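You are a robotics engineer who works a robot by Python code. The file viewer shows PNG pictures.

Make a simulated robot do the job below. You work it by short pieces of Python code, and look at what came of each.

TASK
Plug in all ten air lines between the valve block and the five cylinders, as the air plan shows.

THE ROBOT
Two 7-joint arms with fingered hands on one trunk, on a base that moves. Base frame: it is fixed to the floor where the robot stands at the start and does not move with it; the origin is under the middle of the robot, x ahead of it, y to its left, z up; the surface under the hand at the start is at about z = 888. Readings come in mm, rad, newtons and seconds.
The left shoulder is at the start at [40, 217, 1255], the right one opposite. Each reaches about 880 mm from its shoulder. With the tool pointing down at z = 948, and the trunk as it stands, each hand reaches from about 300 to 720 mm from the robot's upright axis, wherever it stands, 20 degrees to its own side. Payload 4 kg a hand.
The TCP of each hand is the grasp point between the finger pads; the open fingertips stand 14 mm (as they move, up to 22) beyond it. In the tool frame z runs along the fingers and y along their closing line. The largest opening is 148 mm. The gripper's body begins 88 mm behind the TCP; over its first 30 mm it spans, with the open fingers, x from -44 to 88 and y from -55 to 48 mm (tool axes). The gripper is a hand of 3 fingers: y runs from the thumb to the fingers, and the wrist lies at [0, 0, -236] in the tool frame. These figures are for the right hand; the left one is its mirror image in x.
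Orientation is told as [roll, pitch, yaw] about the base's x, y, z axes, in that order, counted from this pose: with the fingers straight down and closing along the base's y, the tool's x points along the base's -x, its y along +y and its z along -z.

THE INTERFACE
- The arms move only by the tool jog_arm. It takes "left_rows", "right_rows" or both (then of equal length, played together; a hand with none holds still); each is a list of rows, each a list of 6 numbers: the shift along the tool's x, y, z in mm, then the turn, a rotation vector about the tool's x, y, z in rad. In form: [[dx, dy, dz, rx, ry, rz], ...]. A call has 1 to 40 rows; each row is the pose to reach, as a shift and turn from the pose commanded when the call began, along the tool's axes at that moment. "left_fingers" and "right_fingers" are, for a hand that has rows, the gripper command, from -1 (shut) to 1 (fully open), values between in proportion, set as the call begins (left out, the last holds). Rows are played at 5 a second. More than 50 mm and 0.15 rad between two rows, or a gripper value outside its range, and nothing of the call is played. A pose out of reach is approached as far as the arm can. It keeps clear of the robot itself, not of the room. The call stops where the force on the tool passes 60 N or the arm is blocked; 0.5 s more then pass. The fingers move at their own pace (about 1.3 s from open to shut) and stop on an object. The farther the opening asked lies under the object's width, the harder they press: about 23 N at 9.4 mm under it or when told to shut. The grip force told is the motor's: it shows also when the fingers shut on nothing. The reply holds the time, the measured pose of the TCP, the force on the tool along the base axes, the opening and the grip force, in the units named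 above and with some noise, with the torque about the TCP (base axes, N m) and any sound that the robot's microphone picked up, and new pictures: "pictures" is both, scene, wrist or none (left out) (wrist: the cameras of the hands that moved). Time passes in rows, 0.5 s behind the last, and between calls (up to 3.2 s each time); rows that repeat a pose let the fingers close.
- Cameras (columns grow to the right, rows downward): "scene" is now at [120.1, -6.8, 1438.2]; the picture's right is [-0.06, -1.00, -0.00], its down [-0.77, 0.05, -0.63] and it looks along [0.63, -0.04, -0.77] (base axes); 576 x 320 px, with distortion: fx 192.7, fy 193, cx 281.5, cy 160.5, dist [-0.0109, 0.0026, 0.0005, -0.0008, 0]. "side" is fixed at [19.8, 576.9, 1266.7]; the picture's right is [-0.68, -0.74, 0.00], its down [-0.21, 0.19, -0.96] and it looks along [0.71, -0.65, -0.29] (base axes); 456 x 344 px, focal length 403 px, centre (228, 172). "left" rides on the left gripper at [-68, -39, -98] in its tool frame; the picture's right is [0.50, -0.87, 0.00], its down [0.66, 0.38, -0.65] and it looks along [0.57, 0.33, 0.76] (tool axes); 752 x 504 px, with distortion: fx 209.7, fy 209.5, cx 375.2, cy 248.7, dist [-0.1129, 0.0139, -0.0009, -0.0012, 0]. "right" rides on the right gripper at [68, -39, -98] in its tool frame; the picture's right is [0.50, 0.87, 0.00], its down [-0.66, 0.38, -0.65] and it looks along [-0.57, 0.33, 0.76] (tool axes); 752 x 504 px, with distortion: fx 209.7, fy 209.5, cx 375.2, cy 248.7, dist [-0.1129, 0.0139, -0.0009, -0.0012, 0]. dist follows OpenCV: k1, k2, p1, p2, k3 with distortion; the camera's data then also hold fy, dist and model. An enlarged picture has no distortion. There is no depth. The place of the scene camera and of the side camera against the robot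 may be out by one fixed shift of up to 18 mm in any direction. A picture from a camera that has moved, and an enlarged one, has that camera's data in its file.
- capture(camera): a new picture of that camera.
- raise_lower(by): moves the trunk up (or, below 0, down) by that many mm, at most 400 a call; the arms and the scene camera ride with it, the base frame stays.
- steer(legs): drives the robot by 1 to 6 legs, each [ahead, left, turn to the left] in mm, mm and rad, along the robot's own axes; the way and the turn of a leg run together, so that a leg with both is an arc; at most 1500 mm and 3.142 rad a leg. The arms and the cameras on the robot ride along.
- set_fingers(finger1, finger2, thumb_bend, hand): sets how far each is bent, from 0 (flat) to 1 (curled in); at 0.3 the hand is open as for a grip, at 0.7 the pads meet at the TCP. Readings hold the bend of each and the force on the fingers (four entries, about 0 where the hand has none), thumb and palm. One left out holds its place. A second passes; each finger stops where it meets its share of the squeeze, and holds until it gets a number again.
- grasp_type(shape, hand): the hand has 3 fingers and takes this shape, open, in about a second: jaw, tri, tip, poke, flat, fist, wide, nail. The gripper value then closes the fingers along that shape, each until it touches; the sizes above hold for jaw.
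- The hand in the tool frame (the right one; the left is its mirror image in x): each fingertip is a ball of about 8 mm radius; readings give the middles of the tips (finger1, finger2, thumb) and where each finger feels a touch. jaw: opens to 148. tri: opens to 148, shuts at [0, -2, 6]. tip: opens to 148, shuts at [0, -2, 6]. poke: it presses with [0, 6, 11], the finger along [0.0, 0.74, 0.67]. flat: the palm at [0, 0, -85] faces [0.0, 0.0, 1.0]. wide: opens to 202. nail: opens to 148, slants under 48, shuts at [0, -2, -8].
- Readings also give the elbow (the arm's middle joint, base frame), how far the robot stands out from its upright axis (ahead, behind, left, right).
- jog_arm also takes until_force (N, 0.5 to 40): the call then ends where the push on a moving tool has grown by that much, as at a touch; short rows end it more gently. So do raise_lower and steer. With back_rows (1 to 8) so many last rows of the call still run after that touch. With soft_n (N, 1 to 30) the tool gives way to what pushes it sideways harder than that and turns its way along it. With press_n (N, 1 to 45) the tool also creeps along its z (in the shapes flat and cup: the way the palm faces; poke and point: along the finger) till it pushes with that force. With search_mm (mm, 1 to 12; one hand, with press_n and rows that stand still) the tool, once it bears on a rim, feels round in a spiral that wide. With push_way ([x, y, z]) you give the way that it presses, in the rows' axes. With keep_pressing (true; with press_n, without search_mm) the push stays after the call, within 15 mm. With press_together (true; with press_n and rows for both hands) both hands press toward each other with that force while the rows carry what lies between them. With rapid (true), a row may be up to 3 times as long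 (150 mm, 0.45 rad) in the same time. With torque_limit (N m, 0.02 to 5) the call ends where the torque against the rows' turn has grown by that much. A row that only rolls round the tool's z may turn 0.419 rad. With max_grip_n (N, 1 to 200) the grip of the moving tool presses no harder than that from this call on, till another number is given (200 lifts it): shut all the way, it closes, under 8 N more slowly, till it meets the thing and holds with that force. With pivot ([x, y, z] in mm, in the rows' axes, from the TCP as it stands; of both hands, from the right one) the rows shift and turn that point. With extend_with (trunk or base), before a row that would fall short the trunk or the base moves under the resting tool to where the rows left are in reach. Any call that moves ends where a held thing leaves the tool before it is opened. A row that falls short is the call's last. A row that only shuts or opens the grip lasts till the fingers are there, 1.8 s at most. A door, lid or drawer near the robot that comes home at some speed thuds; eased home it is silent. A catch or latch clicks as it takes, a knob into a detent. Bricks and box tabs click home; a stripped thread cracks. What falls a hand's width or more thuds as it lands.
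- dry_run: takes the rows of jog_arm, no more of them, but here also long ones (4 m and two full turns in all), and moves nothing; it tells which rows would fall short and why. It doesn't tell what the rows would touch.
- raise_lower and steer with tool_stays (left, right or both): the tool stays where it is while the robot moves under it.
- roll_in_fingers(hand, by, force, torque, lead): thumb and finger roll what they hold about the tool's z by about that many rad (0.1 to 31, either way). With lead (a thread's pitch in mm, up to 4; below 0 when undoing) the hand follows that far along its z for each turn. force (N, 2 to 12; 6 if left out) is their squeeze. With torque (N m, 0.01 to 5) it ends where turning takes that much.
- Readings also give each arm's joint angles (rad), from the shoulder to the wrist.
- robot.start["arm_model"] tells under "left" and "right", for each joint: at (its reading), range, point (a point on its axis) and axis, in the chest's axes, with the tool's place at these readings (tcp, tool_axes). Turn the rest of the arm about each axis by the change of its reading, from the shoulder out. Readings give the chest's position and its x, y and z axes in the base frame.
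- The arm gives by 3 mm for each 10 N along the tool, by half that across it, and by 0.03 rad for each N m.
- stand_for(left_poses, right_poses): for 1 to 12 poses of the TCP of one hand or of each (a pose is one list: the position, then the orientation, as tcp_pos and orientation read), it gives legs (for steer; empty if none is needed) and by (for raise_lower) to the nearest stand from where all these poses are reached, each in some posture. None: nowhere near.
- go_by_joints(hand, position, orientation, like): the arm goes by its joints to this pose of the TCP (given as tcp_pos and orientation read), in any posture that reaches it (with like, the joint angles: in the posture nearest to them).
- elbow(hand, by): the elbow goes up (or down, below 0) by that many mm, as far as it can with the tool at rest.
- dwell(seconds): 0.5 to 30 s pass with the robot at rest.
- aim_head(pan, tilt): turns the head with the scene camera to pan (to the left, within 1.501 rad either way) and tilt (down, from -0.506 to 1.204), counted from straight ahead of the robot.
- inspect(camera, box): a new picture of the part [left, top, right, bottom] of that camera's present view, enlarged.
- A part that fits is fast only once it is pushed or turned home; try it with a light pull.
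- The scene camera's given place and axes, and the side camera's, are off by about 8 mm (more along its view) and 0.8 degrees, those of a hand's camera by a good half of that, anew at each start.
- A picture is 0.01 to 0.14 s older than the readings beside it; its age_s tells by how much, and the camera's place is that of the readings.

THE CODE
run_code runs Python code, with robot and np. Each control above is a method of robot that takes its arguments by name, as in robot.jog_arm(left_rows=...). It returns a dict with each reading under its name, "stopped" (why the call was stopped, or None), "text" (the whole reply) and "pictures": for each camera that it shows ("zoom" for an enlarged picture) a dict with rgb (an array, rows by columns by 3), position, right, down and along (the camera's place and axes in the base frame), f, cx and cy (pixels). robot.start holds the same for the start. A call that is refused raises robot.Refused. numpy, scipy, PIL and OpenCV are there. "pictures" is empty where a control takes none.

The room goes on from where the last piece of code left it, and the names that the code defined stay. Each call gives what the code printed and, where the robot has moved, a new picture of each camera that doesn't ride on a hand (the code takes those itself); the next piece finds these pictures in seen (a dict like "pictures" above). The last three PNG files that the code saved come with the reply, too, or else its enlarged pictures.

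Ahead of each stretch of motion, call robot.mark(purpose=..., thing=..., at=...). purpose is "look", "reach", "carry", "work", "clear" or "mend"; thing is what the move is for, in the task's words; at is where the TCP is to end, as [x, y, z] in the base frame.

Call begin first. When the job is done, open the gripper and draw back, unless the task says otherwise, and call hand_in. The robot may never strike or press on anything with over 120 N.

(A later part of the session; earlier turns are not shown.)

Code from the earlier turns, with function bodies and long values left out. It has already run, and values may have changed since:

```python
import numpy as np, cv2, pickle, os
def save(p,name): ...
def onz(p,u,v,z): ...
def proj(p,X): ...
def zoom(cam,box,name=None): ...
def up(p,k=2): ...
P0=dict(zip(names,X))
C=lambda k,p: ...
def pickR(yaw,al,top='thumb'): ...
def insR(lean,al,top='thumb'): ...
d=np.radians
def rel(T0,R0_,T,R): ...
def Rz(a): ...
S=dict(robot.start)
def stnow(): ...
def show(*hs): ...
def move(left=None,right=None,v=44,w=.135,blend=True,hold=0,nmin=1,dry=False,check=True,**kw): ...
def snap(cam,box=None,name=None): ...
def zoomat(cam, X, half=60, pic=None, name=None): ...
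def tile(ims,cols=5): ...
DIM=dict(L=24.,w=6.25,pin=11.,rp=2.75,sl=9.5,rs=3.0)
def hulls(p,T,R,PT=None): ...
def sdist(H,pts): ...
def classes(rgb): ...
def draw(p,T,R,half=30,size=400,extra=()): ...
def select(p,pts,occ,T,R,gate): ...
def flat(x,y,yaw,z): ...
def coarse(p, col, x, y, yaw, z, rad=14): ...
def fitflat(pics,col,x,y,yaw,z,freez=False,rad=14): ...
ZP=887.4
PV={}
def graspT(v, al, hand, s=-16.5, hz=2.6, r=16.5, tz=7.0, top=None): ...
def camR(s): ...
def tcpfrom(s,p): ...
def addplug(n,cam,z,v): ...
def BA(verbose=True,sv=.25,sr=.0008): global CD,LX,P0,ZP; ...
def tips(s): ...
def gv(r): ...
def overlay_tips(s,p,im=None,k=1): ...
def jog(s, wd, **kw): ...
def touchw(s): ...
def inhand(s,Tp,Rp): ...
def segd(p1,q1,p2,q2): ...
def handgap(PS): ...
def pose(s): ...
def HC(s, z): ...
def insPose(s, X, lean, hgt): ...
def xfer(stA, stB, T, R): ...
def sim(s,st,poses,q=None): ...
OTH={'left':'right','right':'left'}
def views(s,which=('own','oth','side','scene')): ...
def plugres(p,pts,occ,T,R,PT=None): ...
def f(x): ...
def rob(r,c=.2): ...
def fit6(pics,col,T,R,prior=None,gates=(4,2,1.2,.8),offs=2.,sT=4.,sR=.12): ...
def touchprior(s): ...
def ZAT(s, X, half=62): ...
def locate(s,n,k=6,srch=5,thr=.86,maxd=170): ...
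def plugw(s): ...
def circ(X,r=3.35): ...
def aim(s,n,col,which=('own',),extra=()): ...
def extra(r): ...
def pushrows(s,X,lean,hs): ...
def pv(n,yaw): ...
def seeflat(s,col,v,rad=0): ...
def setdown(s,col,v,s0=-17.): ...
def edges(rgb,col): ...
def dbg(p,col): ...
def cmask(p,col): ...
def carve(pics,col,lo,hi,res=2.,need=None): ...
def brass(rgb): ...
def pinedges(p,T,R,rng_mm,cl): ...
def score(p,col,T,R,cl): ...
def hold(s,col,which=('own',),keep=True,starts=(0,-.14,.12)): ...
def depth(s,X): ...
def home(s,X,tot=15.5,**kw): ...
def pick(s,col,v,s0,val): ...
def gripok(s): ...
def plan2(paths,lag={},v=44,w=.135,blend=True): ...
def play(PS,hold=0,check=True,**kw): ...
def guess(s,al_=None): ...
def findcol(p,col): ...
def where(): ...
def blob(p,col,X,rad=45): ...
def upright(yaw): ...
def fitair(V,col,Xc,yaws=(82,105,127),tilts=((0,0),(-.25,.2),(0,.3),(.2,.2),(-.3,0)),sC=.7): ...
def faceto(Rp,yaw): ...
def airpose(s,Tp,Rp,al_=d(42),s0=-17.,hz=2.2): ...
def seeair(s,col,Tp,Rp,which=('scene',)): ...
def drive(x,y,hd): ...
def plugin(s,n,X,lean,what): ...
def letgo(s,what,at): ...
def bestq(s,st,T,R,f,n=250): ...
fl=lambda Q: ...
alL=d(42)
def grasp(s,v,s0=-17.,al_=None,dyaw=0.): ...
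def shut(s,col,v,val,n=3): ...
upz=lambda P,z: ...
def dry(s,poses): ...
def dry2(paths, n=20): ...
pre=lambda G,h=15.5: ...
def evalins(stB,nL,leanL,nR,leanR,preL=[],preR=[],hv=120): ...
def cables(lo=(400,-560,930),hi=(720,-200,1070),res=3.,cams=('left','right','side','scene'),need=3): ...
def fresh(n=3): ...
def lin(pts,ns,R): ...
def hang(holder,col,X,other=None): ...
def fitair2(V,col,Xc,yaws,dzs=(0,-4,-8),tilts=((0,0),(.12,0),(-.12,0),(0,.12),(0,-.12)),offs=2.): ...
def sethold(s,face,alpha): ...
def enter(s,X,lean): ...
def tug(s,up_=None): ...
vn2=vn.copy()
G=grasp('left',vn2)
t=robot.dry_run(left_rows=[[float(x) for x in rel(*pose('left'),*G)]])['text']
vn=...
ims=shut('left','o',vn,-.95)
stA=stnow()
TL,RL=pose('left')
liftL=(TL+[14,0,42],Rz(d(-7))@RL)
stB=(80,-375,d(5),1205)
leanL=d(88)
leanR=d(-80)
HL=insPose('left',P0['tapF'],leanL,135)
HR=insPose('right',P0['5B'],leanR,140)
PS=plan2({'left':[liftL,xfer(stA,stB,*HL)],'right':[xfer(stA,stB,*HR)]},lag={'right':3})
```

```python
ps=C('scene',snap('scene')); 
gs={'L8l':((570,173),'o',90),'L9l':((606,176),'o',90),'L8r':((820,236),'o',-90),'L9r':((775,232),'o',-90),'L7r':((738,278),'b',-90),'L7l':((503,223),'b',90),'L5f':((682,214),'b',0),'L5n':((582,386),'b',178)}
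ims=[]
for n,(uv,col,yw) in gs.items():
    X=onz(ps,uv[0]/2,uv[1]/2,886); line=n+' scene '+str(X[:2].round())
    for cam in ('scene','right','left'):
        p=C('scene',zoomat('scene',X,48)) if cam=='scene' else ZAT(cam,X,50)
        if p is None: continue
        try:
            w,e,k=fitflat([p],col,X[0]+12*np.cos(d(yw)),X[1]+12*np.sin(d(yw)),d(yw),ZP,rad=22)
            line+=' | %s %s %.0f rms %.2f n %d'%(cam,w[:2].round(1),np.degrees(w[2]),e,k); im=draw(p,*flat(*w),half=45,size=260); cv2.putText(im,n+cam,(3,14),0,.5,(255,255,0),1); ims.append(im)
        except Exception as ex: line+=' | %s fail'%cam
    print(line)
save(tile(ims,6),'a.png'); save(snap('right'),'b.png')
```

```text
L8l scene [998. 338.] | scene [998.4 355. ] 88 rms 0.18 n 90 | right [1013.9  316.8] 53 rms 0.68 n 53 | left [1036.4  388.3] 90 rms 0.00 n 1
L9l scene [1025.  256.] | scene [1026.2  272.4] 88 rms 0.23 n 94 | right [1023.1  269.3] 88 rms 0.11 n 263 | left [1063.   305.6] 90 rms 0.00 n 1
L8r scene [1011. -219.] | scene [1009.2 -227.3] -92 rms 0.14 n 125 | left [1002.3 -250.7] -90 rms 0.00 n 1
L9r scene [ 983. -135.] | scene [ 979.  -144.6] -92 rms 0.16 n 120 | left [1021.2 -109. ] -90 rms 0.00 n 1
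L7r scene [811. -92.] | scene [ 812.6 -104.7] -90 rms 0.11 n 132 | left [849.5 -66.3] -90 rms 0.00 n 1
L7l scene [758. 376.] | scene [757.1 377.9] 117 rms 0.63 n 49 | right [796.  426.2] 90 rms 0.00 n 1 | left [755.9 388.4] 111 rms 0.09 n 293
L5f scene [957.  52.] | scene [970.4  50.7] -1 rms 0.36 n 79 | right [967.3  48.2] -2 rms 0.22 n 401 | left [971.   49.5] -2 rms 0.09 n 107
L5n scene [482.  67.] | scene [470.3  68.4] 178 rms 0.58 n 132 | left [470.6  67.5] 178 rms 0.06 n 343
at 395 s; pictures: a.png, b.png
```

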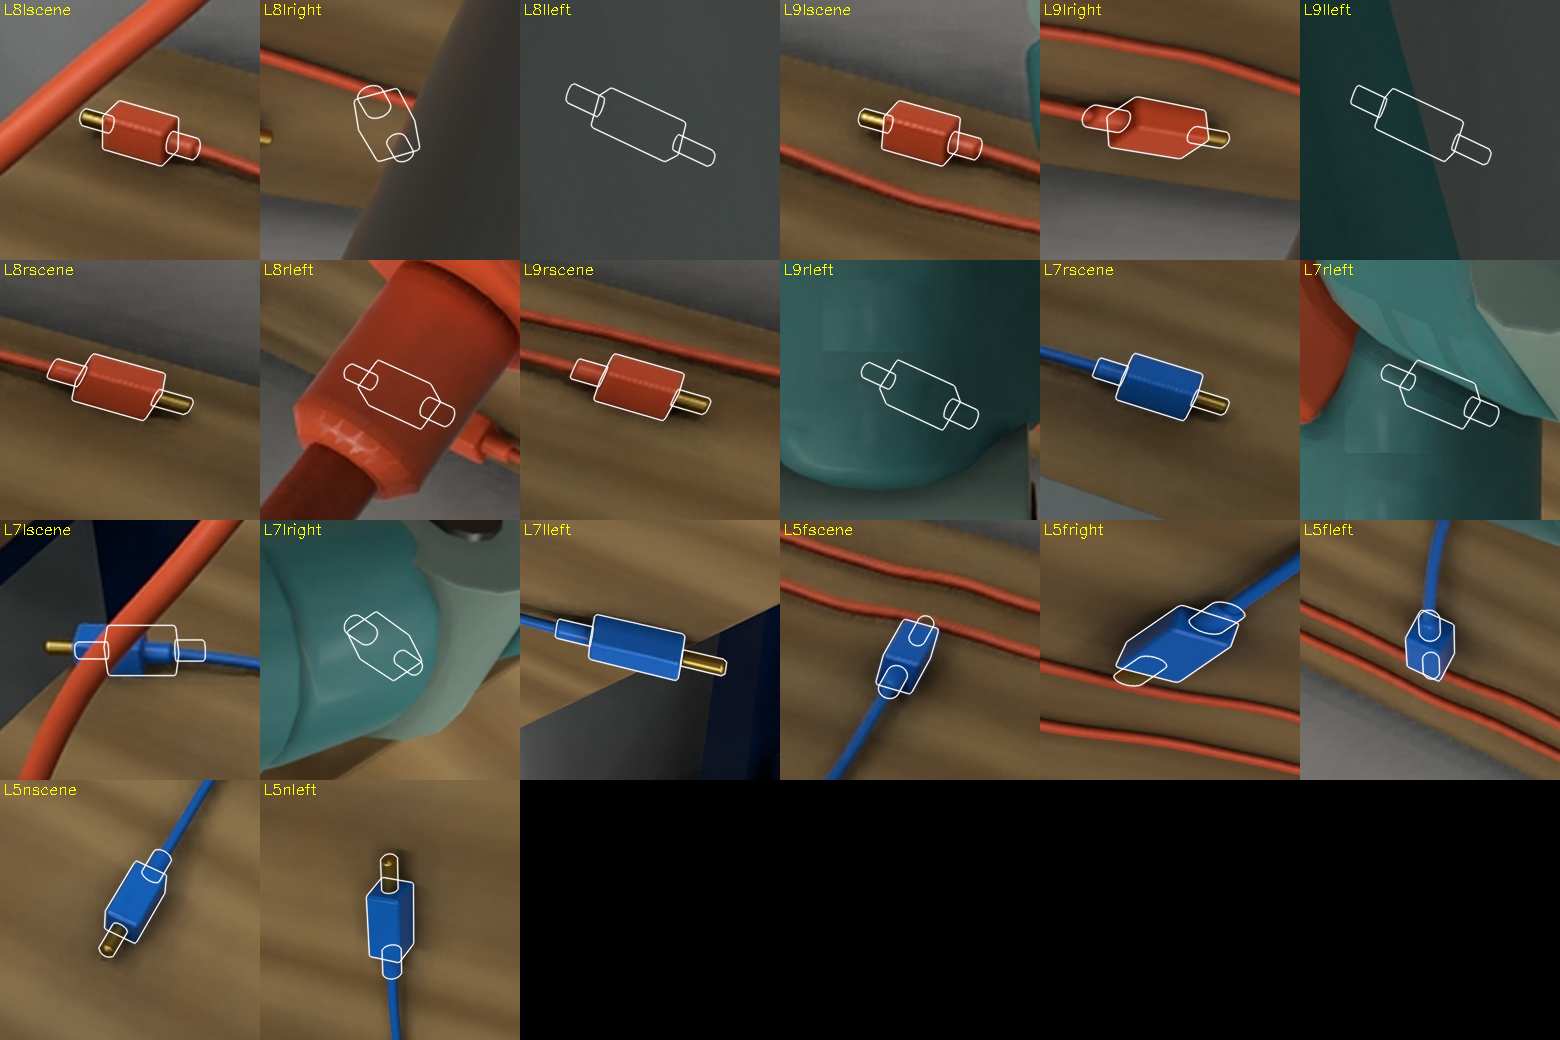

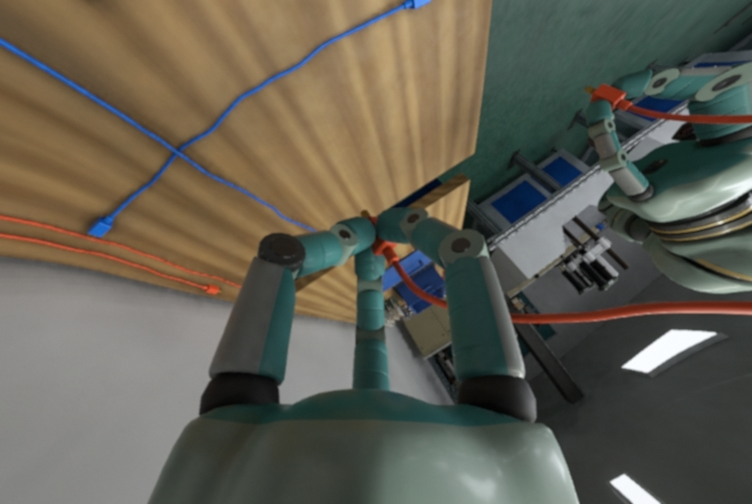

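```python
PV.update({'L9l':np.array([997.5,353.5,d(88),ZP]),'L9r':np.array([979,-145.5,d(-92),ZP]),'L8l':np.array([1024,270.5,d(88),ZP]),'L8r':np.array([1009,-228,d(-92),ZP]),'L7l':np.array([755.9,388.4,d(111),ZP]),'L7r':np.array([812.4,-106,d(-90),ZP]),'L5f':np.array([969.5,48.8,d(-2),ZP]),'L5n':np.array([470.4,67.2,d(178),ZP])})
ims=hold('left','o')+hold('right','o')
robot.mark(purpose='carry',thing='orange air line to valve 5 B and the tap feed front port',at=[float(x) for x in HR[0]])
r=drive(*stB[:3]); show()
save(snap('left'),'a.png'); save(snap('right'),'b.png'); save(zoomat('scene',[570,-370,990],80),'c.png')
```

```text
left scores [11.8, 11.3, 12.0] rms 0.15 alpha 37.8 face [-0.09 -3.33 18.79] change [0.41 0.51 0.69] 0.4 deg touches [[-15.0, 7.2, 2.6], [-15.4, -6.7, 3.0], [-10.6, 0.3, 6.1]]
right scores [16.9, 15.9, 17.6] rms 0.18 alpha 30.4 face [ 0.9  -2.51 21.12] change [0.11 1.31 0.94] 2.5 deg touches [[-18.2, -5.7, 2.3], [-18.5, 6.5, 3.1], [-13.3, 0.9, 7.3]]
left T [ 451.5 -283.9 1092.6] F [-0.1, 0.9, 0.7] tq [0.03, 0.03, 0.01] w 10.6 gf 16.5 q [ 1.46  0.76 -1.13  2.18 -1.72  1.53  2.44]
   tips [[-11.9, 4.0, 4.8], [11.0, 3.9, 5.5], [-0.1, -7.8, 2.6]] ff [18.3, 18.8, 0.1, 0.0, 3.4, 0.1] bend [0.68, 0.69, 0.68] [('left_touch', [[-7.9, 3.6, 5.3], [5.4, 4.3, 5.3], [-0.2, -2.1, 5.3]])]
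right T [ 675.6 -458.9 1105.9] F [-0.5, 0.5, -0.3] tq [-0.02, 0.02, 0.01] w 10.6 gf 17.0 q [ 1.45  0.52 -0.91  1.21  2.51 -2.2  -0.14]
   tips [[12.5, 5.7, 5.2], [-10.2, 4.1, 4.1], [0.5, -7.1, 3.8]] ff [18.9, 19.2, 0.1, 0.1, 2.8, 0.0] bend [0.68, 0.69, 0.68] [('right_touch', [[6.9, 3.9, 4.2], [-6.4, 3.9, 4.3], [0.7, -1.5, 5.8]])]
t 398.3 base [78.6, -369.8, 0.087] 1203.0
at 399 s; pictures: scene, side, a.png, b.png, c.png
```

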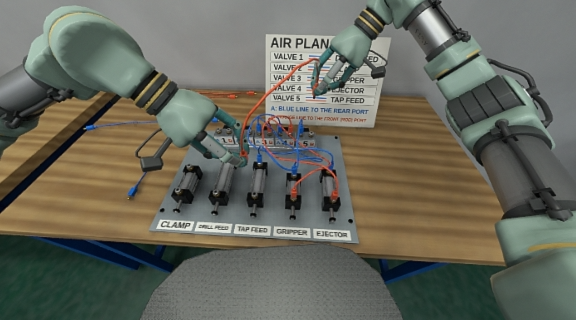

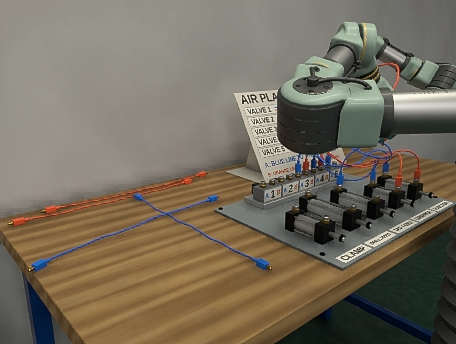

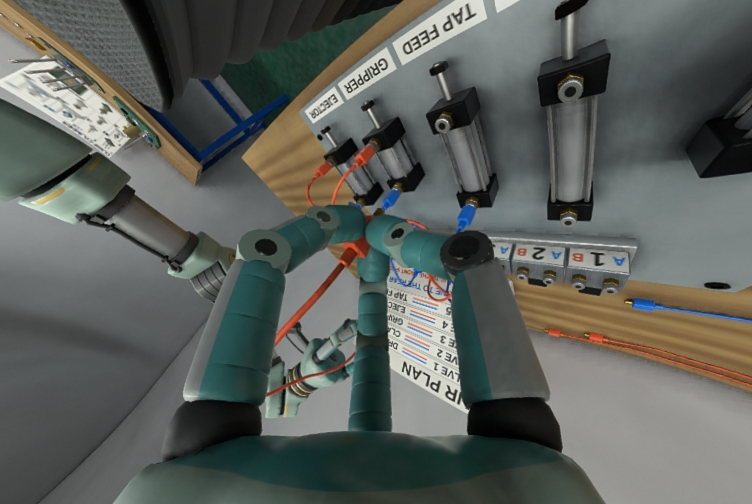

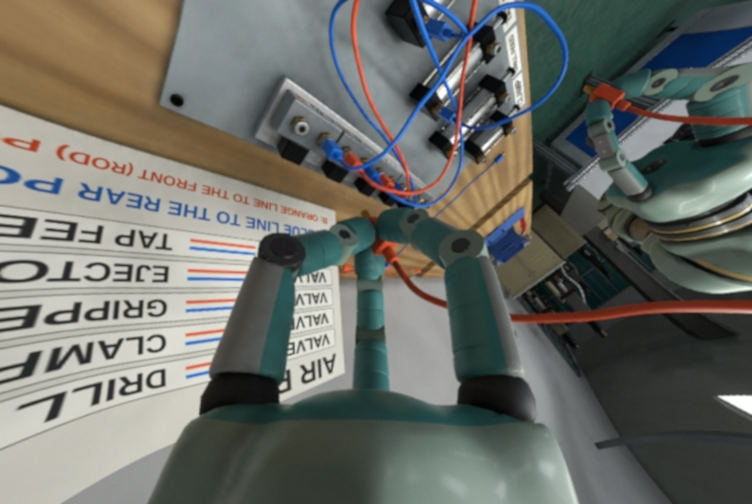

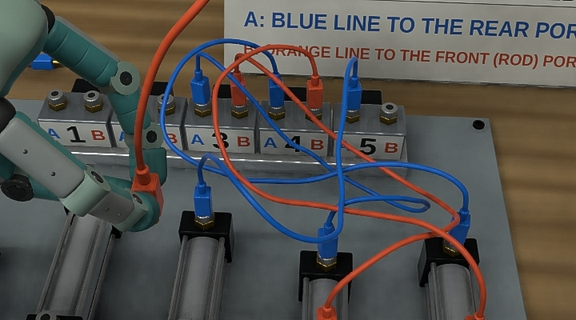

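```python
PL20=insPose('left',P0['tapF']+[.4,.5,0],leanL,20); PR20=insPose('right',P0['5B']+[-.7,1.2,0],leanR,20)
robot.mark(purpose='carry',thing='orange air line to valve 5 B and the tap feed front port',at=[float(x) for x in PL20[0]])
PS=plan2({'left':[PL20],'right':[(PR20[0]+[2,-6,60],PR20[1]),PR20]},v=30); print(handgap(PS))
r=play(PS,hold=3); show()
XL,imL=aim('left','tapF','o'); XR,imR=aim('right','5B','o'); save(tile(imL+imR,4),'a.png')
```

```text
[286. 289. 291. 289. 287. 285.]
left T [ 451.4 -290.   981.5] F [0.2, 0.7, -0.8] tq [0.03, -0.02, -0.01] w 10.5 gf 17.1 q [ 1.22  0.78 -1.24  2.19 -1.9   1.36  2.4 ]
   tips [[-11.9, 4.0, 4.8], [11.0, 3.9, 5.5], [-0.1, -7.8, 2.6]] ff [18.6, 19.0, 0.0, 0.1, 3.3, 0.1] bend [0.68, 0.69, 0.68] [('left_touch', [[-6.7, 4.0, 5.3], [5.2, 4.6, 4.5], [0.1, -2.4, 5.7]])]
right T [ 676.  -469.3  991.7] F [0.6, -1.2, -1.3] tq [-0.01, 0.03, 0.0] w 11.5 gf 18.7 q [ 1.22  0.53 -0.86  1.27  2.27 -2.07 -0.3 ]
   tips [[12.4, 4.9, 3.8], [-10.2, 4.1, 4.1], [0.5, -7.1, 3.8]] ff [19.2, 19.5, 0.0, 0.0, 2.6, 0.0] bend [0.68, 0.69, 0.68] [('right_touch', [[7.0, 3.6, 4.0], [-6.4, 4.7, 4.0], [0.3, -1.5, 6.2]])]
t 401.1 base [78.6, -369.8, 0.087] 1202.6
left scores [14.7, 15.0, 14.6] rms 0.13 alpha 35.2 face [-0.66 -3.36 18.15] change [-0.57 -0.03 -0.64] 2.5 deg touches [[-14.8, 6.0, 1.3], [-15.7, -5.9, 1.5], [-10.7, -0.7, 6.4]]
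port tapF seen ['tapF', 'drillF'] offset [-0.3   1.34  2.19] res 0.2
tip - port [-0.47 -0.95  7.97] tilt 2.6
right scores [20.1, 20.4, 20.0] rms 0.15 alpha 30.2 face [ 0.6  -2.38 21.36] change [-0.3   0.13  0.23] 0.2 deg touches [[-18.0, -6.5, 3.4], [-18.6, 7.0, 2.8], [-13.5, 0.1, 6.9]]
port 5B seen ['5B'] offset [-0.51  0.89  0.6 ] res 0.1
tip - port [-0.25 -1.09  9.73] tilt 0.4
at 401 s; pictures: scene, side, a.png
```

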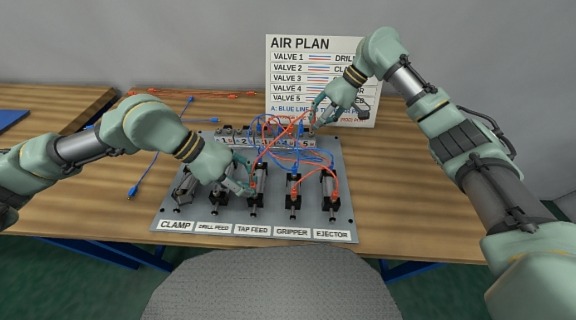

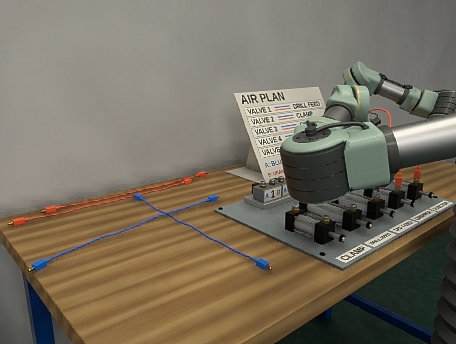

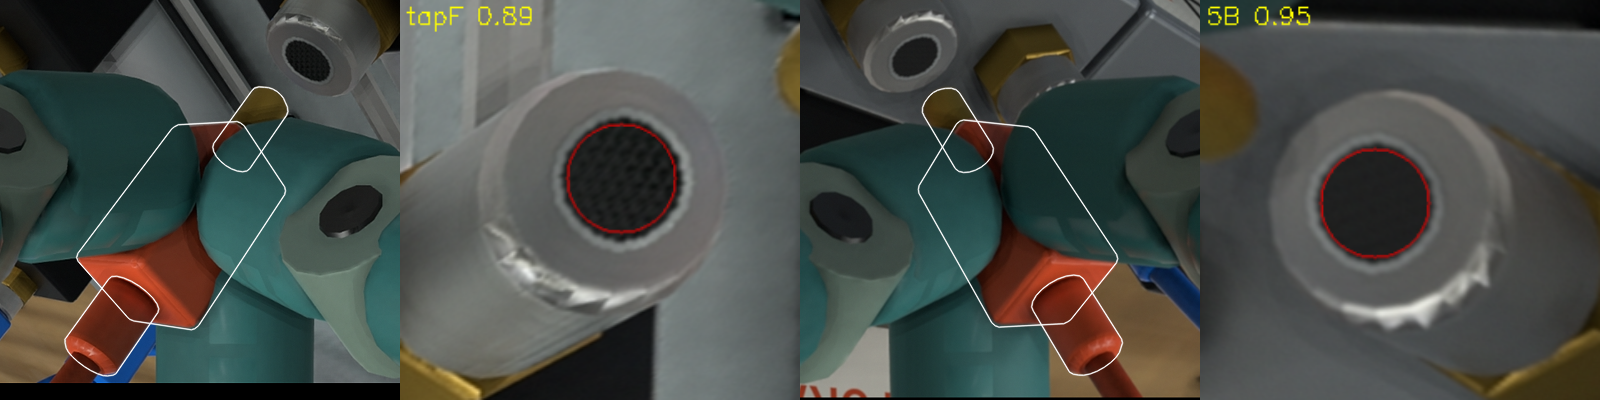

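```python
def cross(s,X,col,cam=None):
    cam=cam or OTH[s]; Tp,Rp=plugw(s); tip=Tp+Rp[:,0]*DIM['pin']
    p=ZAT(cam,(tip+X)/2,62) if cam in('left','right') else C(cam,zoomat(cam,(tip+X)/2,38 if cam=='side' else 48))
    if p is None: return np.zeros((400,400,3),np.uint8)
    return draw(p,Tp+Rp[:,0]*0,Rp,half=42,extra=[circ(X),circ(X)*1.+(circ(X)-X)*1.3],size=600)
save(tile([cross('left',XL,'o'),cross('right',XR,'o')],2),'a.png')
```

```text
at 401 s; pictures: a.png
```

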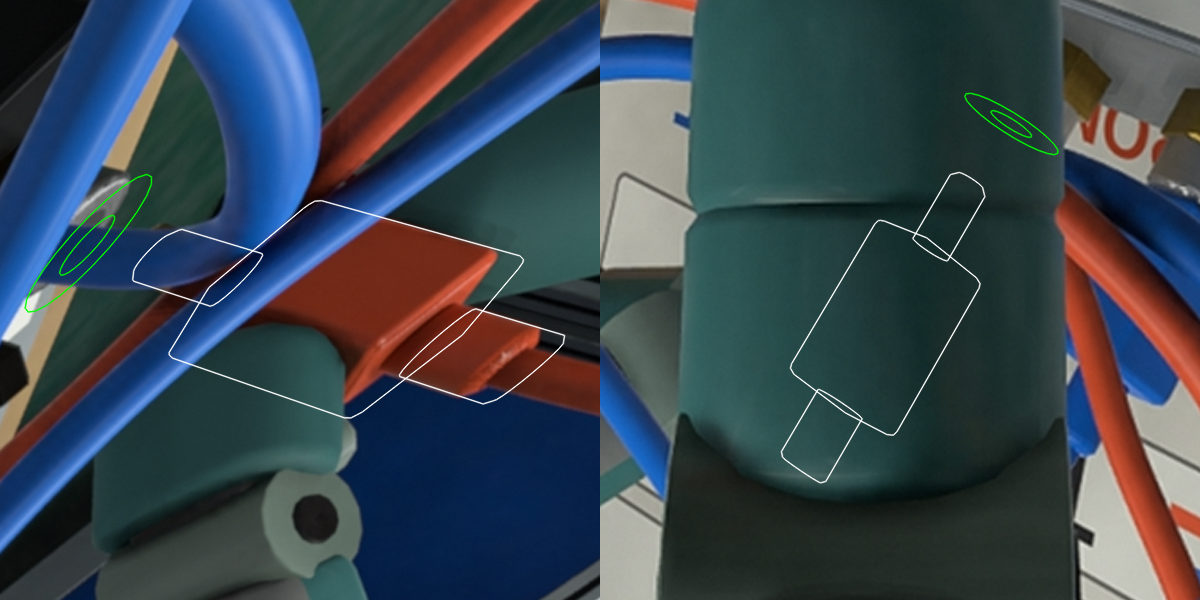

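```python
okL=plugin('left','tapF',XL,leanL,'orange line into the tap feed front port'); print(okL); show('left')
save(zoom('left',[290,150,470,280]),'a.png')
if okL:
    letgo('left','orange line at the tap feed front port',pose('left')[0])
    XR,imR=aim('right','5B','o')
    okR=plugin('right','5B',XR,leanR,'orange line into valve port 5 B'); print(okR); show('right')
    save(zoom('right',[290,150,470,280]),'b.png')
```

```text
entered [ 0.22  0.2  -4.92] F [-1.4, 0.8, 4.8] ff [20.5, 19.7, 0.1, 0.1, 2.6, 0.0]
heard snap
home [  1.54   0.55 -15.45] F [-2.3, 3.5, 15.8] ff [20.7, 16.8, 0.0, 0.0, 10.8, 0.0]
pull [-0.1, 0.8, -9.0] None
True
left T [ 454.2 -291.5  961.2] F [-0.1, 0.8, -9.0] tq [0.06, -0.01, 0.02] w 11.5 gf 18.8 q [ 1.21  0.75 -1.28  2.19 -1.97  1.39  2.42]
   tips [[-13.2, 3.7, 4.9], [10.2, 2.2, 4.6], [-0.3, -4.6, 1.2]] ff [16.1, 15.7, 0.1, 0.1, 9.3, 0.0] bend [0.68, 0.7, 0.68] [('left_touch', [[-8.3, 3.0, 5.3], [4.9, 1.7, 4.6], [1.2, -0.9, 5.9]])]
t 406.4 base [78.6, -369.8, 0.087] 1202.9
open [0.1, 0.1, 0.0, 0.1, 0.6, 0.0] [0.1, 0.7, 0.4]
right scores [20.6, 20.5, 20.6] rms 0.13 alpha 29.7 face [ 0.7  -2.2  21.36] change [0.1  0.17 0.01] 0.5 deg touches [[-19.2, -6.2, 2.5], [-17.6, 6.4, 3.3], [-13.8, 2.2, 6.6]]
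port 5B seen ['5B'] offset [-0.66  0.88  0.51] res 0.1
tip - port [-0.32 -0.63  9.75] tilt 0.8
entered [-1.    0.2  -4.11] F [1.2, 0.3, 3.4] ff [21.8, 22.6, 0.0, 0.1, 3.0, 0.0]
heard snap
home [  0.1   -0.42 -13.92] F [-0.7, -4.1, 15.9] ff [25.7, 24.9, 0.0, 0.0, 4.2, 0.0]
pull [-1.8, -1.1, -5.3] None
True
right T [ 676.3 -467.7  970.5] F [-1.8, -1.1, -5.3] tq [-0.04, -0.02, -0.02] w 12.1 gf 20.8 q [ 1.19  0.52 -0.86  1.27  2.22 -2.05 -0.34]
   tips [[12.4, 4.9, 3.8], [-10.3, 3.6, 3.4], [-0.5, -6.6, 3.3]] ff [22.0, 20.9, 0.1, 0.1, 2.9, 0.0] bend [0.68, 0.7, 0.68] [('right_touch', [[6.7, 5.4, 3.6], [-5.7, 4.5, 4.0], [-0.2, -1.2, 6.0]])]
t 413.3 base [78.5, -369.8, 0.087] 1201.4
at 413 s; pictures: scene, side, a.png, b.png
```

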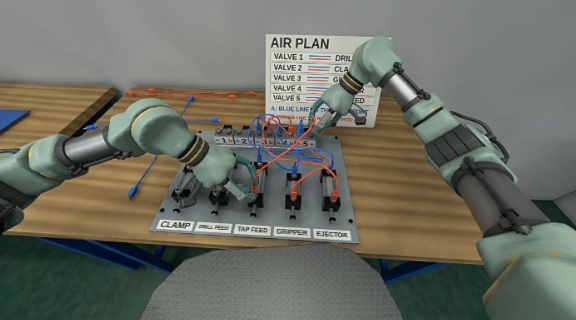

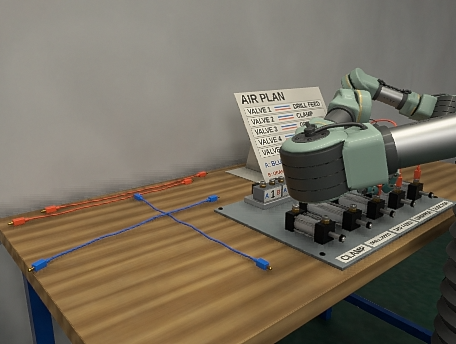

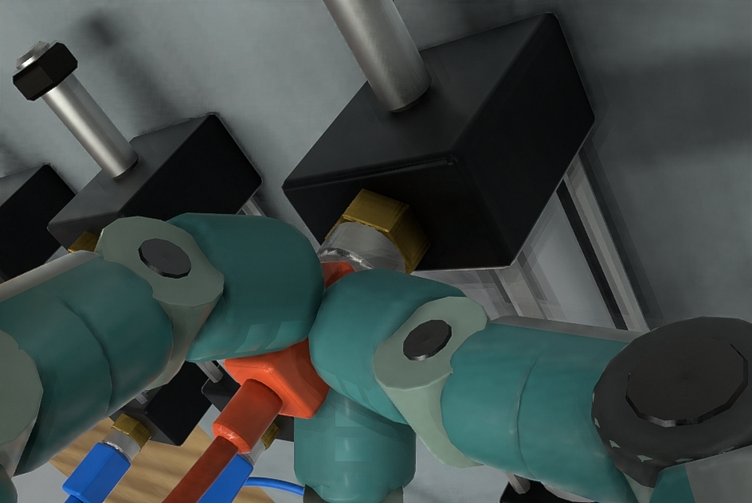

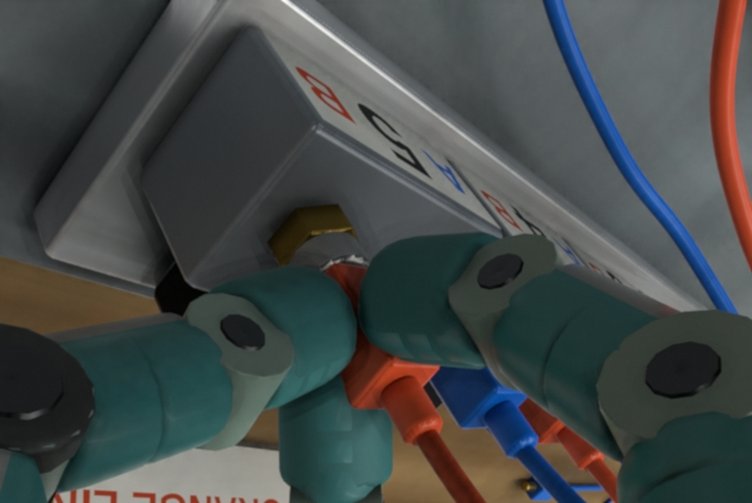

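```python
stA=stnow(); TR,RR=pose('right'); TL,RL=pose('left')
l1=(TL-RL[:,2]*45,RL); l2=(TL-RL[:,2]*100+[0,0,30],RL); r1=(TR-RR[:,2]*45,RR); r2=(TR-RR[:,2]*100+[0,0,15],RR)
RK=pickR(d(-45),alL); K0=(np.array([975,-62,898.]),RK); K1=(np.array([865,-62,898.]),RK)
for stB in [(100,-80,d(-50),1205),(100,-60,d(-45),1205),(100,-110,d(-50),1205),(100,-100,d(-60),1205),(100,-40,d(-40),1205)]:
    PLx=xfer(stA,stB,np.array([760,-60,1150.]),RK); q1,m1,w1=sim('left',stA,[(TL,RL),l1,l2,PLx]); q2,m2,w2=sim('left',stB,[(np.array([760,-60,1150.]),RK),pre(K0,60),K0],q1)
    q3,m3,w3=sim('left',stB,[K0,K1],q2); o=[]
    for yw in (-85,-100,-115):
        Gp=grasp('left',np.array([880,-140,d(yw),ZP])); q4,m4,w4=sim('left',stB,[K1,pre(K1,25),pre(Gp,25),Gp],q3); o.append((float(m4),float(w4),round(float(q4[3]),2)))
    Gp=grasp('left',np.array([880,-140,d(-95),ZP])); q4,m4,w4=sim('left',stB,[K1,pre(K1,25),pre(Gp,25),Gp],q3)
    q5,m5,w5=sim('left',stB,[Gp,(np.array([880,-80,1100.]),pickR(d(-80),alL)),(np.array([900,60,1270.]),pickR(d(-45),alL)),(np.array([920,190,1345.]),pickR(d(-20),alL)),(np.array([900,190,1440.]),pickR(d(-20),alL))],q4)
    print(stB[:2],round(np.degrees(stB[2])),PLx[0].round(),m1,w1,'rake',m2,w2,q2.round(1),m3,'pick',o,'lift',m5,w5,q5.round(1))
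ps=C('scene',snap('scene')); save(zoom('scene',[215,70,311,124]),'a.png')
```

```text
(100, -80) -50 [ 441.  182. 1146.] 0.25 0.0 rake 0.43 0.0 [ 1.4  1.3 -1.9  1.1 -1.   0.4 -0.7] 0.43 pick [(0.56, 0.0, 1.0), (0.36, 0.0, 0.4), (0.31, 69.1, 0.34)] lift 0.0 22.5 [ 2.9  1.1 -1.7  0.6 -2.8  2.2 -1.1]
(100, -60) -45 [ 503.  136. 1146.] 0.31 0.0 rake 0.46 0.0 [ 1.3  1.2 -1.7  1.  -1.2  0.5 -0.6] 0.54 pick [(0.62, 0.0, 0.92), (0.16, 9.6, 0.31), (0.03, 84.2, 0.07)] lift 0.22 0.0 [ 2.7  1.1 -1.7  0.6 -2.6  2.1 -0.9]
(100, -110) -50 [ 416.  199. 1146.] 0.24 0.0 rake 0.44 0.0 [ 1.4  1.4 -1.9  1.1 -0.8  0.4 -0.9] 0.44 pick [(0.57, 0.0, 0.99), (0.31, 0.0, 0.34), (0.21, 70.6, 0.33)] lift 0.0 49.6 [ 2.9  1.  -1.8  0.3 -2.8  2.1 -1.2]
(100, -100) -60 [ 321.  245. 1146.] 0.14 0.0 rake 0.0 74.9 [ 2.3  1.8 -2.6  1.2 -1.3  0.5 -0.7] 0.19 pick [(0.19, 0.0, 1.09), (0.18, 0.0, 0.63), (0.07, 46.0, 0.11)] lift 0.33 0.0 [ 0.3  2.2  0.2  0.4 -2.1  1.9 -1.1]
(100, -40) -40 [ 559.   83. 1146.] 0.35 0.0 rake 0.51 0.0 [ 1.2  1.  -1.5  0.9 -1.4  0.5 -0.5] 0.55 pick [(0.6, 0.0, 0.8), (0.0, 30.1, 0.03), (0.26, 103.8, 0.33)] lift 0.35 0.0 [ 2.6  1.  -1.8  0.7 -2.4  1.9 -0.8]
at 413 s; pictures: a.png
```

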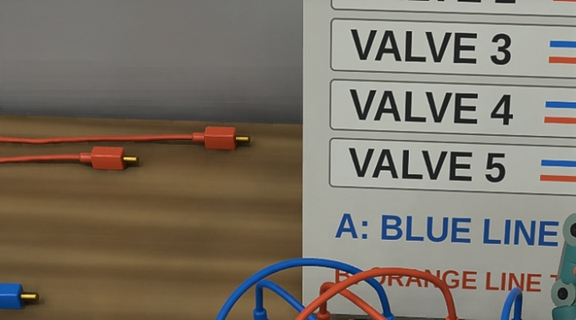

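```python
stB=(100,-60,d(-46),1205)
letgo('right','orange line at valve port 5 B',[590,-520,1160])
stA=stnow(); TR,RR=pose('right'); TL,RL=pose('left')
l1=(TL-RL[:,2]*45,RL); l2=(TL-RL[:,2]*100+[0,0,30],RL); r1=(TR-RR[:,2]*45,RR); r2=(TR-RR[:,2]*100+[0,0,15],RR)
PLx=xfer(stA,stB,np.array([730,-90,1150.]),RK); parkR=(np.array([600,-550,1160.]),insR(d(-88),d(38)))
PS=plan2({'left':[l1,l2,PLx],'right':[r1,r2,parkR]},v=42); print(PLx[0],handgap(PS),sim('right',stA,[(TR,RR),r1,r2,parkR]))
robot.mark(purpose='clear',thing='orange line at valve port 5 B and the tap feed front port',at=[float(x) for x in PLx[0]])
r=play(PS); show(); save(up(snap('scene')),'a.png'); save(zoomat('scene',[570,-370,990],80),'b.png')
```

```text
open [0.0, 0.0, 0.0, 0.0, 1.0, 0.0] [0.5, -1.2, 0.6]
[ 498.51  100.81 1146.5 ] [298. 320. 345. 369. 383. 400. 421. 443. 463. 483. 504. 525. 546. 568. 589. 611. 632. 650. 659.] (array([ 1.45,  0.87, -0.88,  1.56,  2.68, -2.09,  0.01]), np.float64(0.18), np.float64(0.0))
left T [ 499.4  101.9 1146.6] F [-0.5, 0.7, -0.3] tq [0.02, 0.02, 0.01] w 7.5 gf 0.2 q [ 1.85  1.58 -1.46  2.26 -2.29  1.46  0.32]
   tips [[-17.2, 8.7, 5.2], [17.2, 9.8, 5.4], [-0.1, -5.4, 1.6]] ff [0.0, 0.0, 0.0, 0.0, 0.0, 0.1] bend [0.64, 0.64, 0.68] []
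right T [ 599.6 -549.5 1160.6] F [0.4, 0.3, 0.0] tq [0.0, 0.01, 0.0] w 8.6 gf 0.0 q [ 1.44  0.87 -0.86  1.58  2.68 -2.1   0.02]
   tips [[17.5, 10.2, 5.8], [-16.5, 10.0, 5.4], [-0.5, -6.6, 3.3]] ff [0.0, 0.1, 0.1, 0.1, 0.0, 0.0] bend [0.64, 0.64, 0.68] []
t 418.8 base [78.6, -369.8, 0.087] 1205.1
at 419 s; pictures: scene, side, a.png, b.png
```

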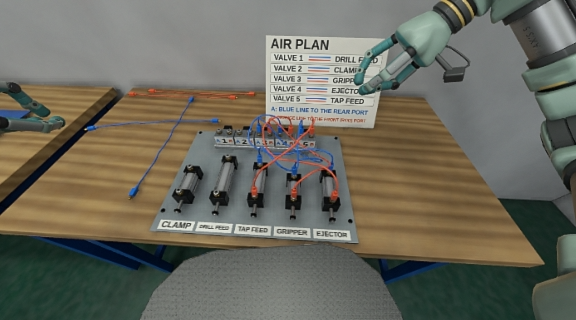

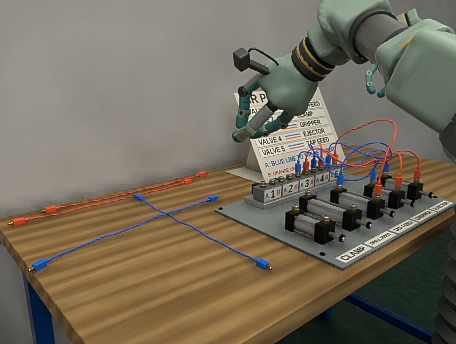

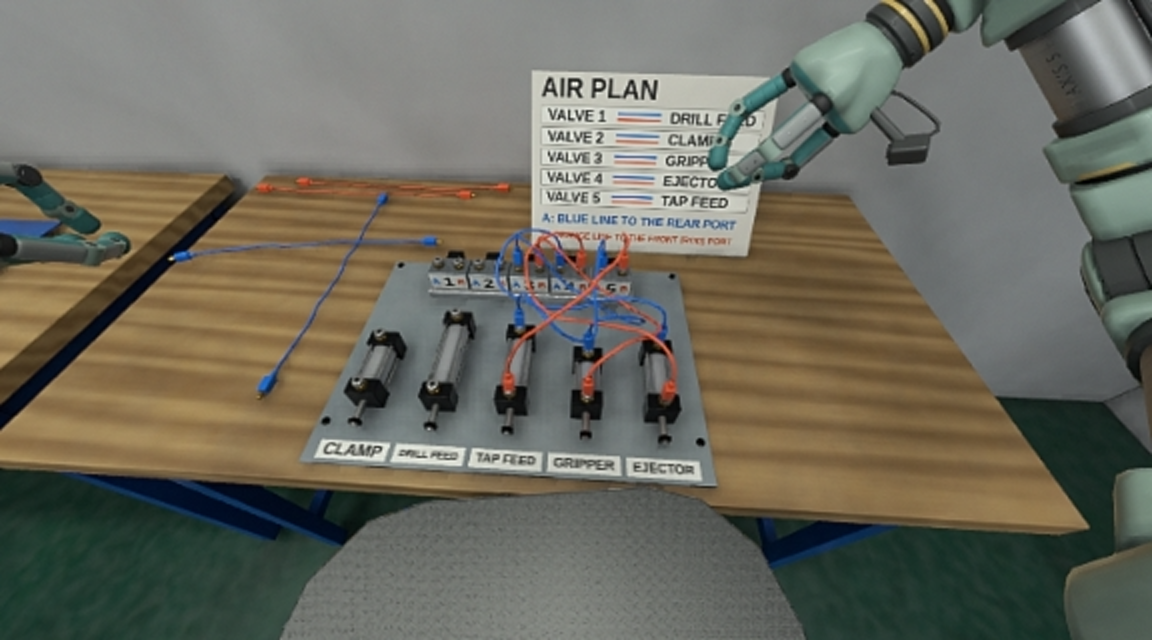

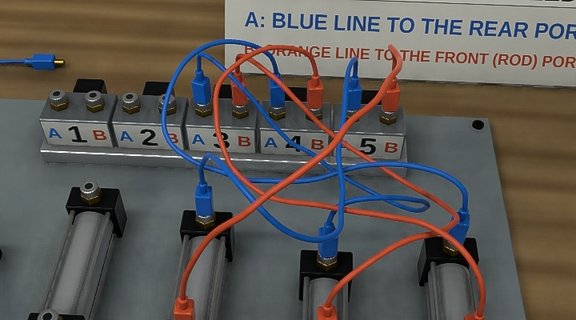

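```python
print(S['left_elbow'],S['right_elbow'])
robot.mark(purpose='reach',thing='orange air line along the wall',at=[975,-62,898])
r=drive(*stB[:3]); show()
save(up(snap('scene')),'a.png'); save(snap('left'),'b.png'); p=ZAT('left',[990,-60,884],75); save(p,'c.png')
```

```text
[92.2, 215.3, 1218.0] [410.3, -826.8, 1190.8]
left T [ 730.6  -84.2 1146.9] F [-0.5, -0.5, 0.7] tq [-0.01, 0.01, 0.01] w 7.5 gf 0.0 q [ 1.85  1.58 -1.46  2.26 -2.29  1.46  0.33]
   tips [[-17.2, 8.7, 5.2], [17.2, 9.8, 5.4], [-0.1, -5.4, 1.6]] ff [0.1, 0.0, 0.0, 0.0, 0.0, 0.0] bend [0.64, 0.64, 0.68] []
right T [ 292.1 -575.4 1161. ] F [-1.0, -0.1, -0.4] tq [-0.01, -0.04, 0.02] w 8.6 gf 0.1 q [ 1.44  0.87 -0.86  1.58  2.69 -2.1   0.02]
   tips [[17.5, 10.2, 5.8], [-16.5, 10.0, 5.4], [-0.5, -6.6, 3.3]] ff [0.0, 0.1, 0.1, 0.0, 0.0, 0.1] bend [0.64, 0.64, 0.68] []
t 422.0 base [99.0, -55.6, -0.795] 1205.3
at 422 s; pictures: scene, side, a.png, b.png, c.png
```

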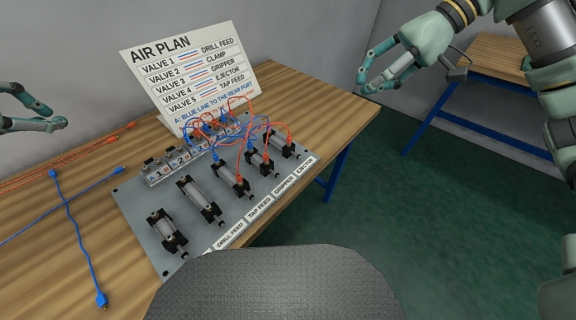

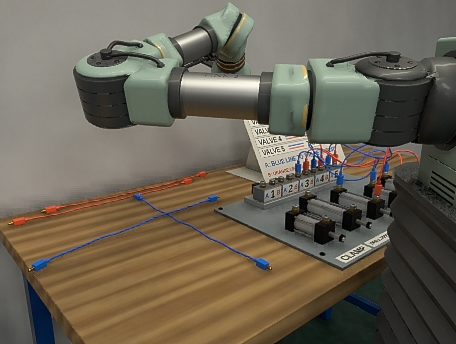

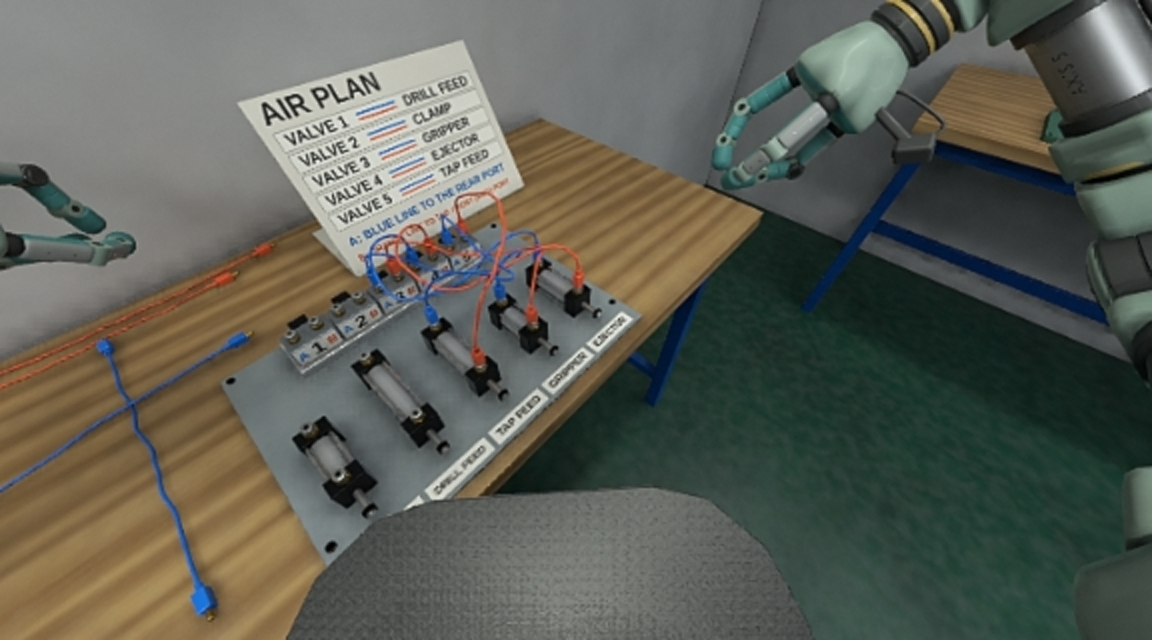

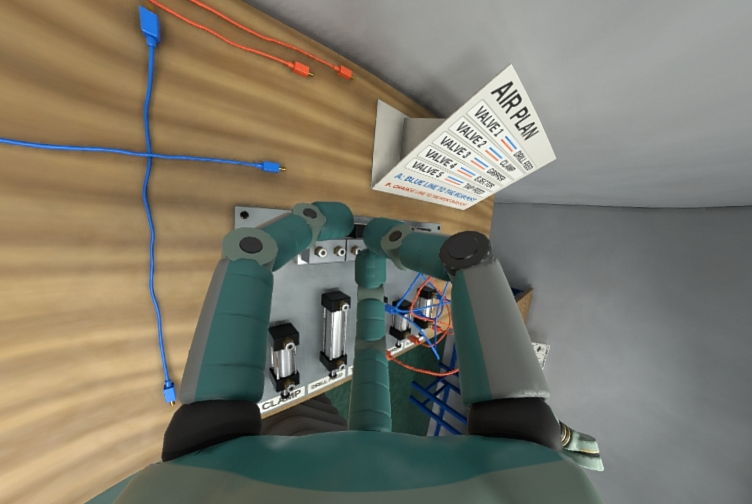

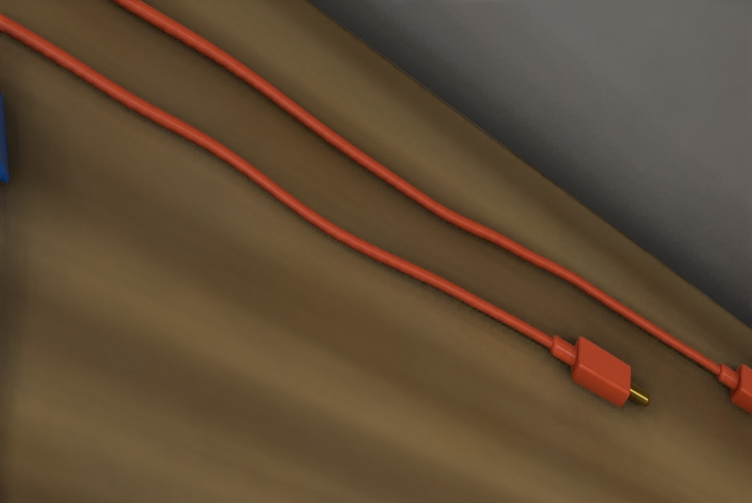

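```python
def topview(pics,lo=(700,-330),hi=(1080,420),z=882.,k=1.6):
    # pictures laid onto the table plane: x up, y to the left
    xs=hi[0]-np.arange(int((hi[0]-lo[0])*k))/k; ys=hi[1]-np.arange(int((hi[1]-lo[1])*k))/k; Xg,Yg=np.meshgrid(xs,ys,indexing='ij'); g=np.c_[Xg.ravel(),Yg.ravel(),np.full(Xg.size,z)]
    out=np.zeros(Xg.shape+(3,),np.uint8)
    for p in pics:
        c_=(g-p['position'])@np.c_[p['right'],p['down'],p['along']]; uv=np.nan_to_num(proj(p,g)); Hh,W=p['rgb'].shape[:2]
        ok=((uv[:,0]>0)&(uv[:,1]>0)&(uv[:,0]<W-1)&(uv[:,1]<Hh-1)&(c_[:,2]>5)&(np.hypot(c_[:,0],c_[:,1])<3*c_[:,2])).reshape(Xg.shape)
        w=cv2.remap(p['rgb'],uv[:,0].reshape(Xg.shape).astype(np.float32),uv[:,1].reshape(Xg.shape).astype(np.float32),cv2.INTER_LINEAR); out[ok]=w[ok]
    for x in range(int(lo[0]//50+1)*50,int(hi[0]),50): v=int((hi[0]-x)*k); out[v,::4]=255; cv2.putText(out,str(x),(2,v-2),0,.4,(255,255,255),1)
    for y in range(int(lo[1]//50+1)*50,int(hi[1]),50): u=int((hi[1]-y)*k); out[::4,u]=255; cv2.putText(out,str(y),(u+2,12),0,.4,(255,255,255),1)
    return out
pl=HC('left',snap('left'))
for uv in ((2,18),(200,140),(330,228),(450,290),(550,345)): print('L9',onz(p,*uv,882).round(1))
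for uv in ((125,2),(250,75),(440,212),(570,277),(715,368)): print('L8',onz(p,*uv,882).round(1))
for uv in ((315,2),(560,185),(750,325)): print('edge',onz(p,*uv,880).round(1))
for uv in ((378,99),(371,187)): print('sign foot',onz(pl,*uv,882).round(1))
w,e,k=fitflat([p],'o',*PV['L9r'],rad=10); print(w,np.degrees(w[2]),e)
save(topview([pl,p],lo=(740,-330),hi=(1080,130),k=2.4),'a.png')
```

```text
L9 [990.9  37.7 882. ]
L9 [987.8  -4.  882. ]
L9 [982.6 -38.2 882. ]
L9 [983.9 -77.1 882. ]
L9 [ 983.8 -116.   882. ]
L8 [1014.9   10.9  882. ]
L8 [1016.4  -18.5  882. ]
L8 [1009.9  -74.6  882. ]
L8 [1015.6 -125.3  882. ]
L8 [1015.3 -198.6  882. ]
edge [1053.7  -38.2  880. ]
edge [1050.4 -122.2  880. ]
edge [1047.5 -220.2  880. ]
sign foot [ 995.3 -308.2  882. ]
sign foot [ 806.9 -300.9  882. ]
[ 980.81 -149.16   -1.61  885.84] -92.24891026614394 0.15473437049657707
at 422 s; pictures: a.png
```

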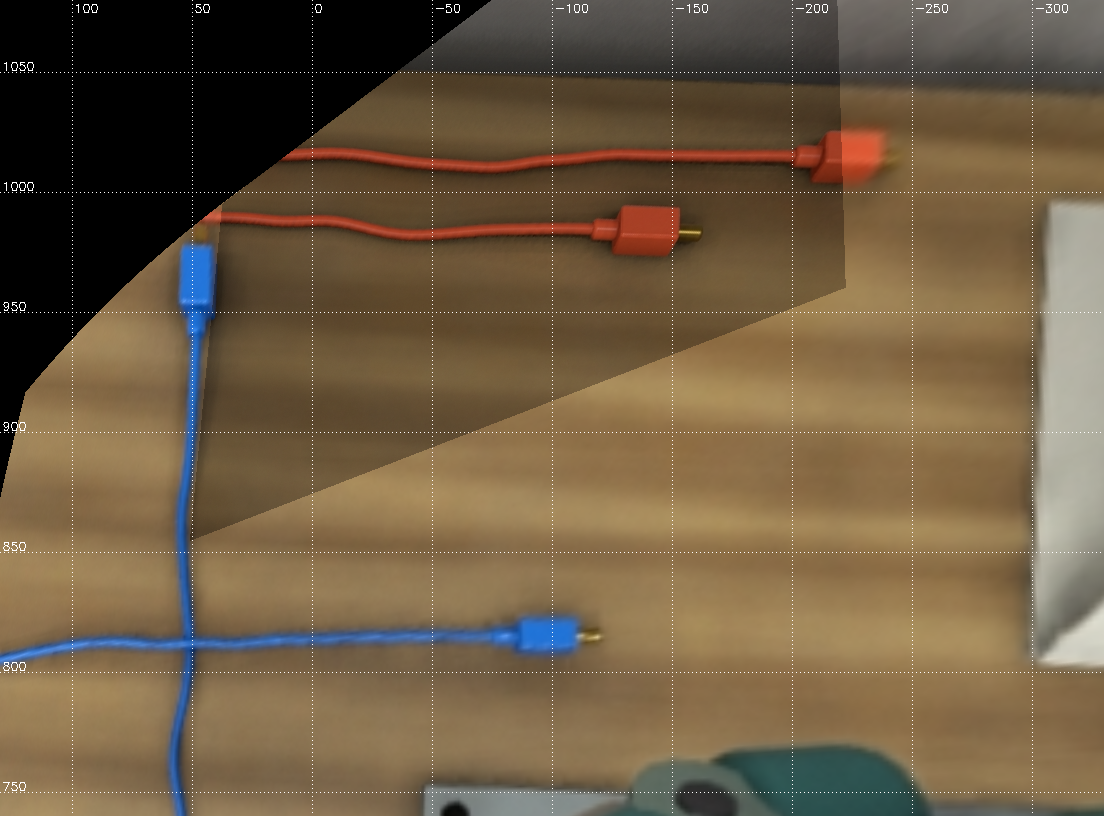

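```python
K0=(np.array([984,-97,901.5]),RK)
print(sim('left',stnow(),[pose('left'),pre(K0,70),K0,(K0[0]-[105,0,0],RK)]))
robot.mark(purpose='reach',thing='orange air line along the wall',at=[float(x) for x in K0[0]])
r=move(left=[(K0[0]+[-20,0,70],RK),pre(K0,15)],hold=1,left_fingers=gv(24)); show('left')
p=HC('left',zoom('left',[250,140,500,308])); tp=tips('left'); print(tp)
im=topview([p],lo=(920,-170),hi=(1060,-20),k=5.)
for t in tp[:2]: cv2.circle(im,(int((-20-t[1])*5),int((1060-t[0])*5)),40,(0,255,0),1)
save(im,'a.png'); save(p,'b.png')
```

```text
(array([ 1.34,  1.33, -1.77,  1.58, -2.31,  0.45,  0.6 ]), np.float64(0.37), np.float64(0.0))
left T [984.5 -94.1 915.8] F [0.5, 0.0, -0.3] tq [-0.04, -0.01, -0.01] w 31.7 gf 0.1 q [ 1.3   1.16 -1.61  1.03 -1.44  0.52 -0.41]
   tips [[-21.7, 12.1, 6.5], [20.2, 12.3, 6.2], [0.4, -23.5, 6.8]] ff [0.0, 0.0, 0.0, 0.1, 0.0, 0.0] bend [0.61, 0.62, 0.62] []
t 425.2 base [99.0, -55.6, -0.795] 1204.1
[[ 997.02  -76.37  902.2 ]
 [ 967.25 -105.85  902.17]
 [ 998.56 -109.11  928.3 ]]
at 425 s; pictures: scene, side, a.png, b.png
```

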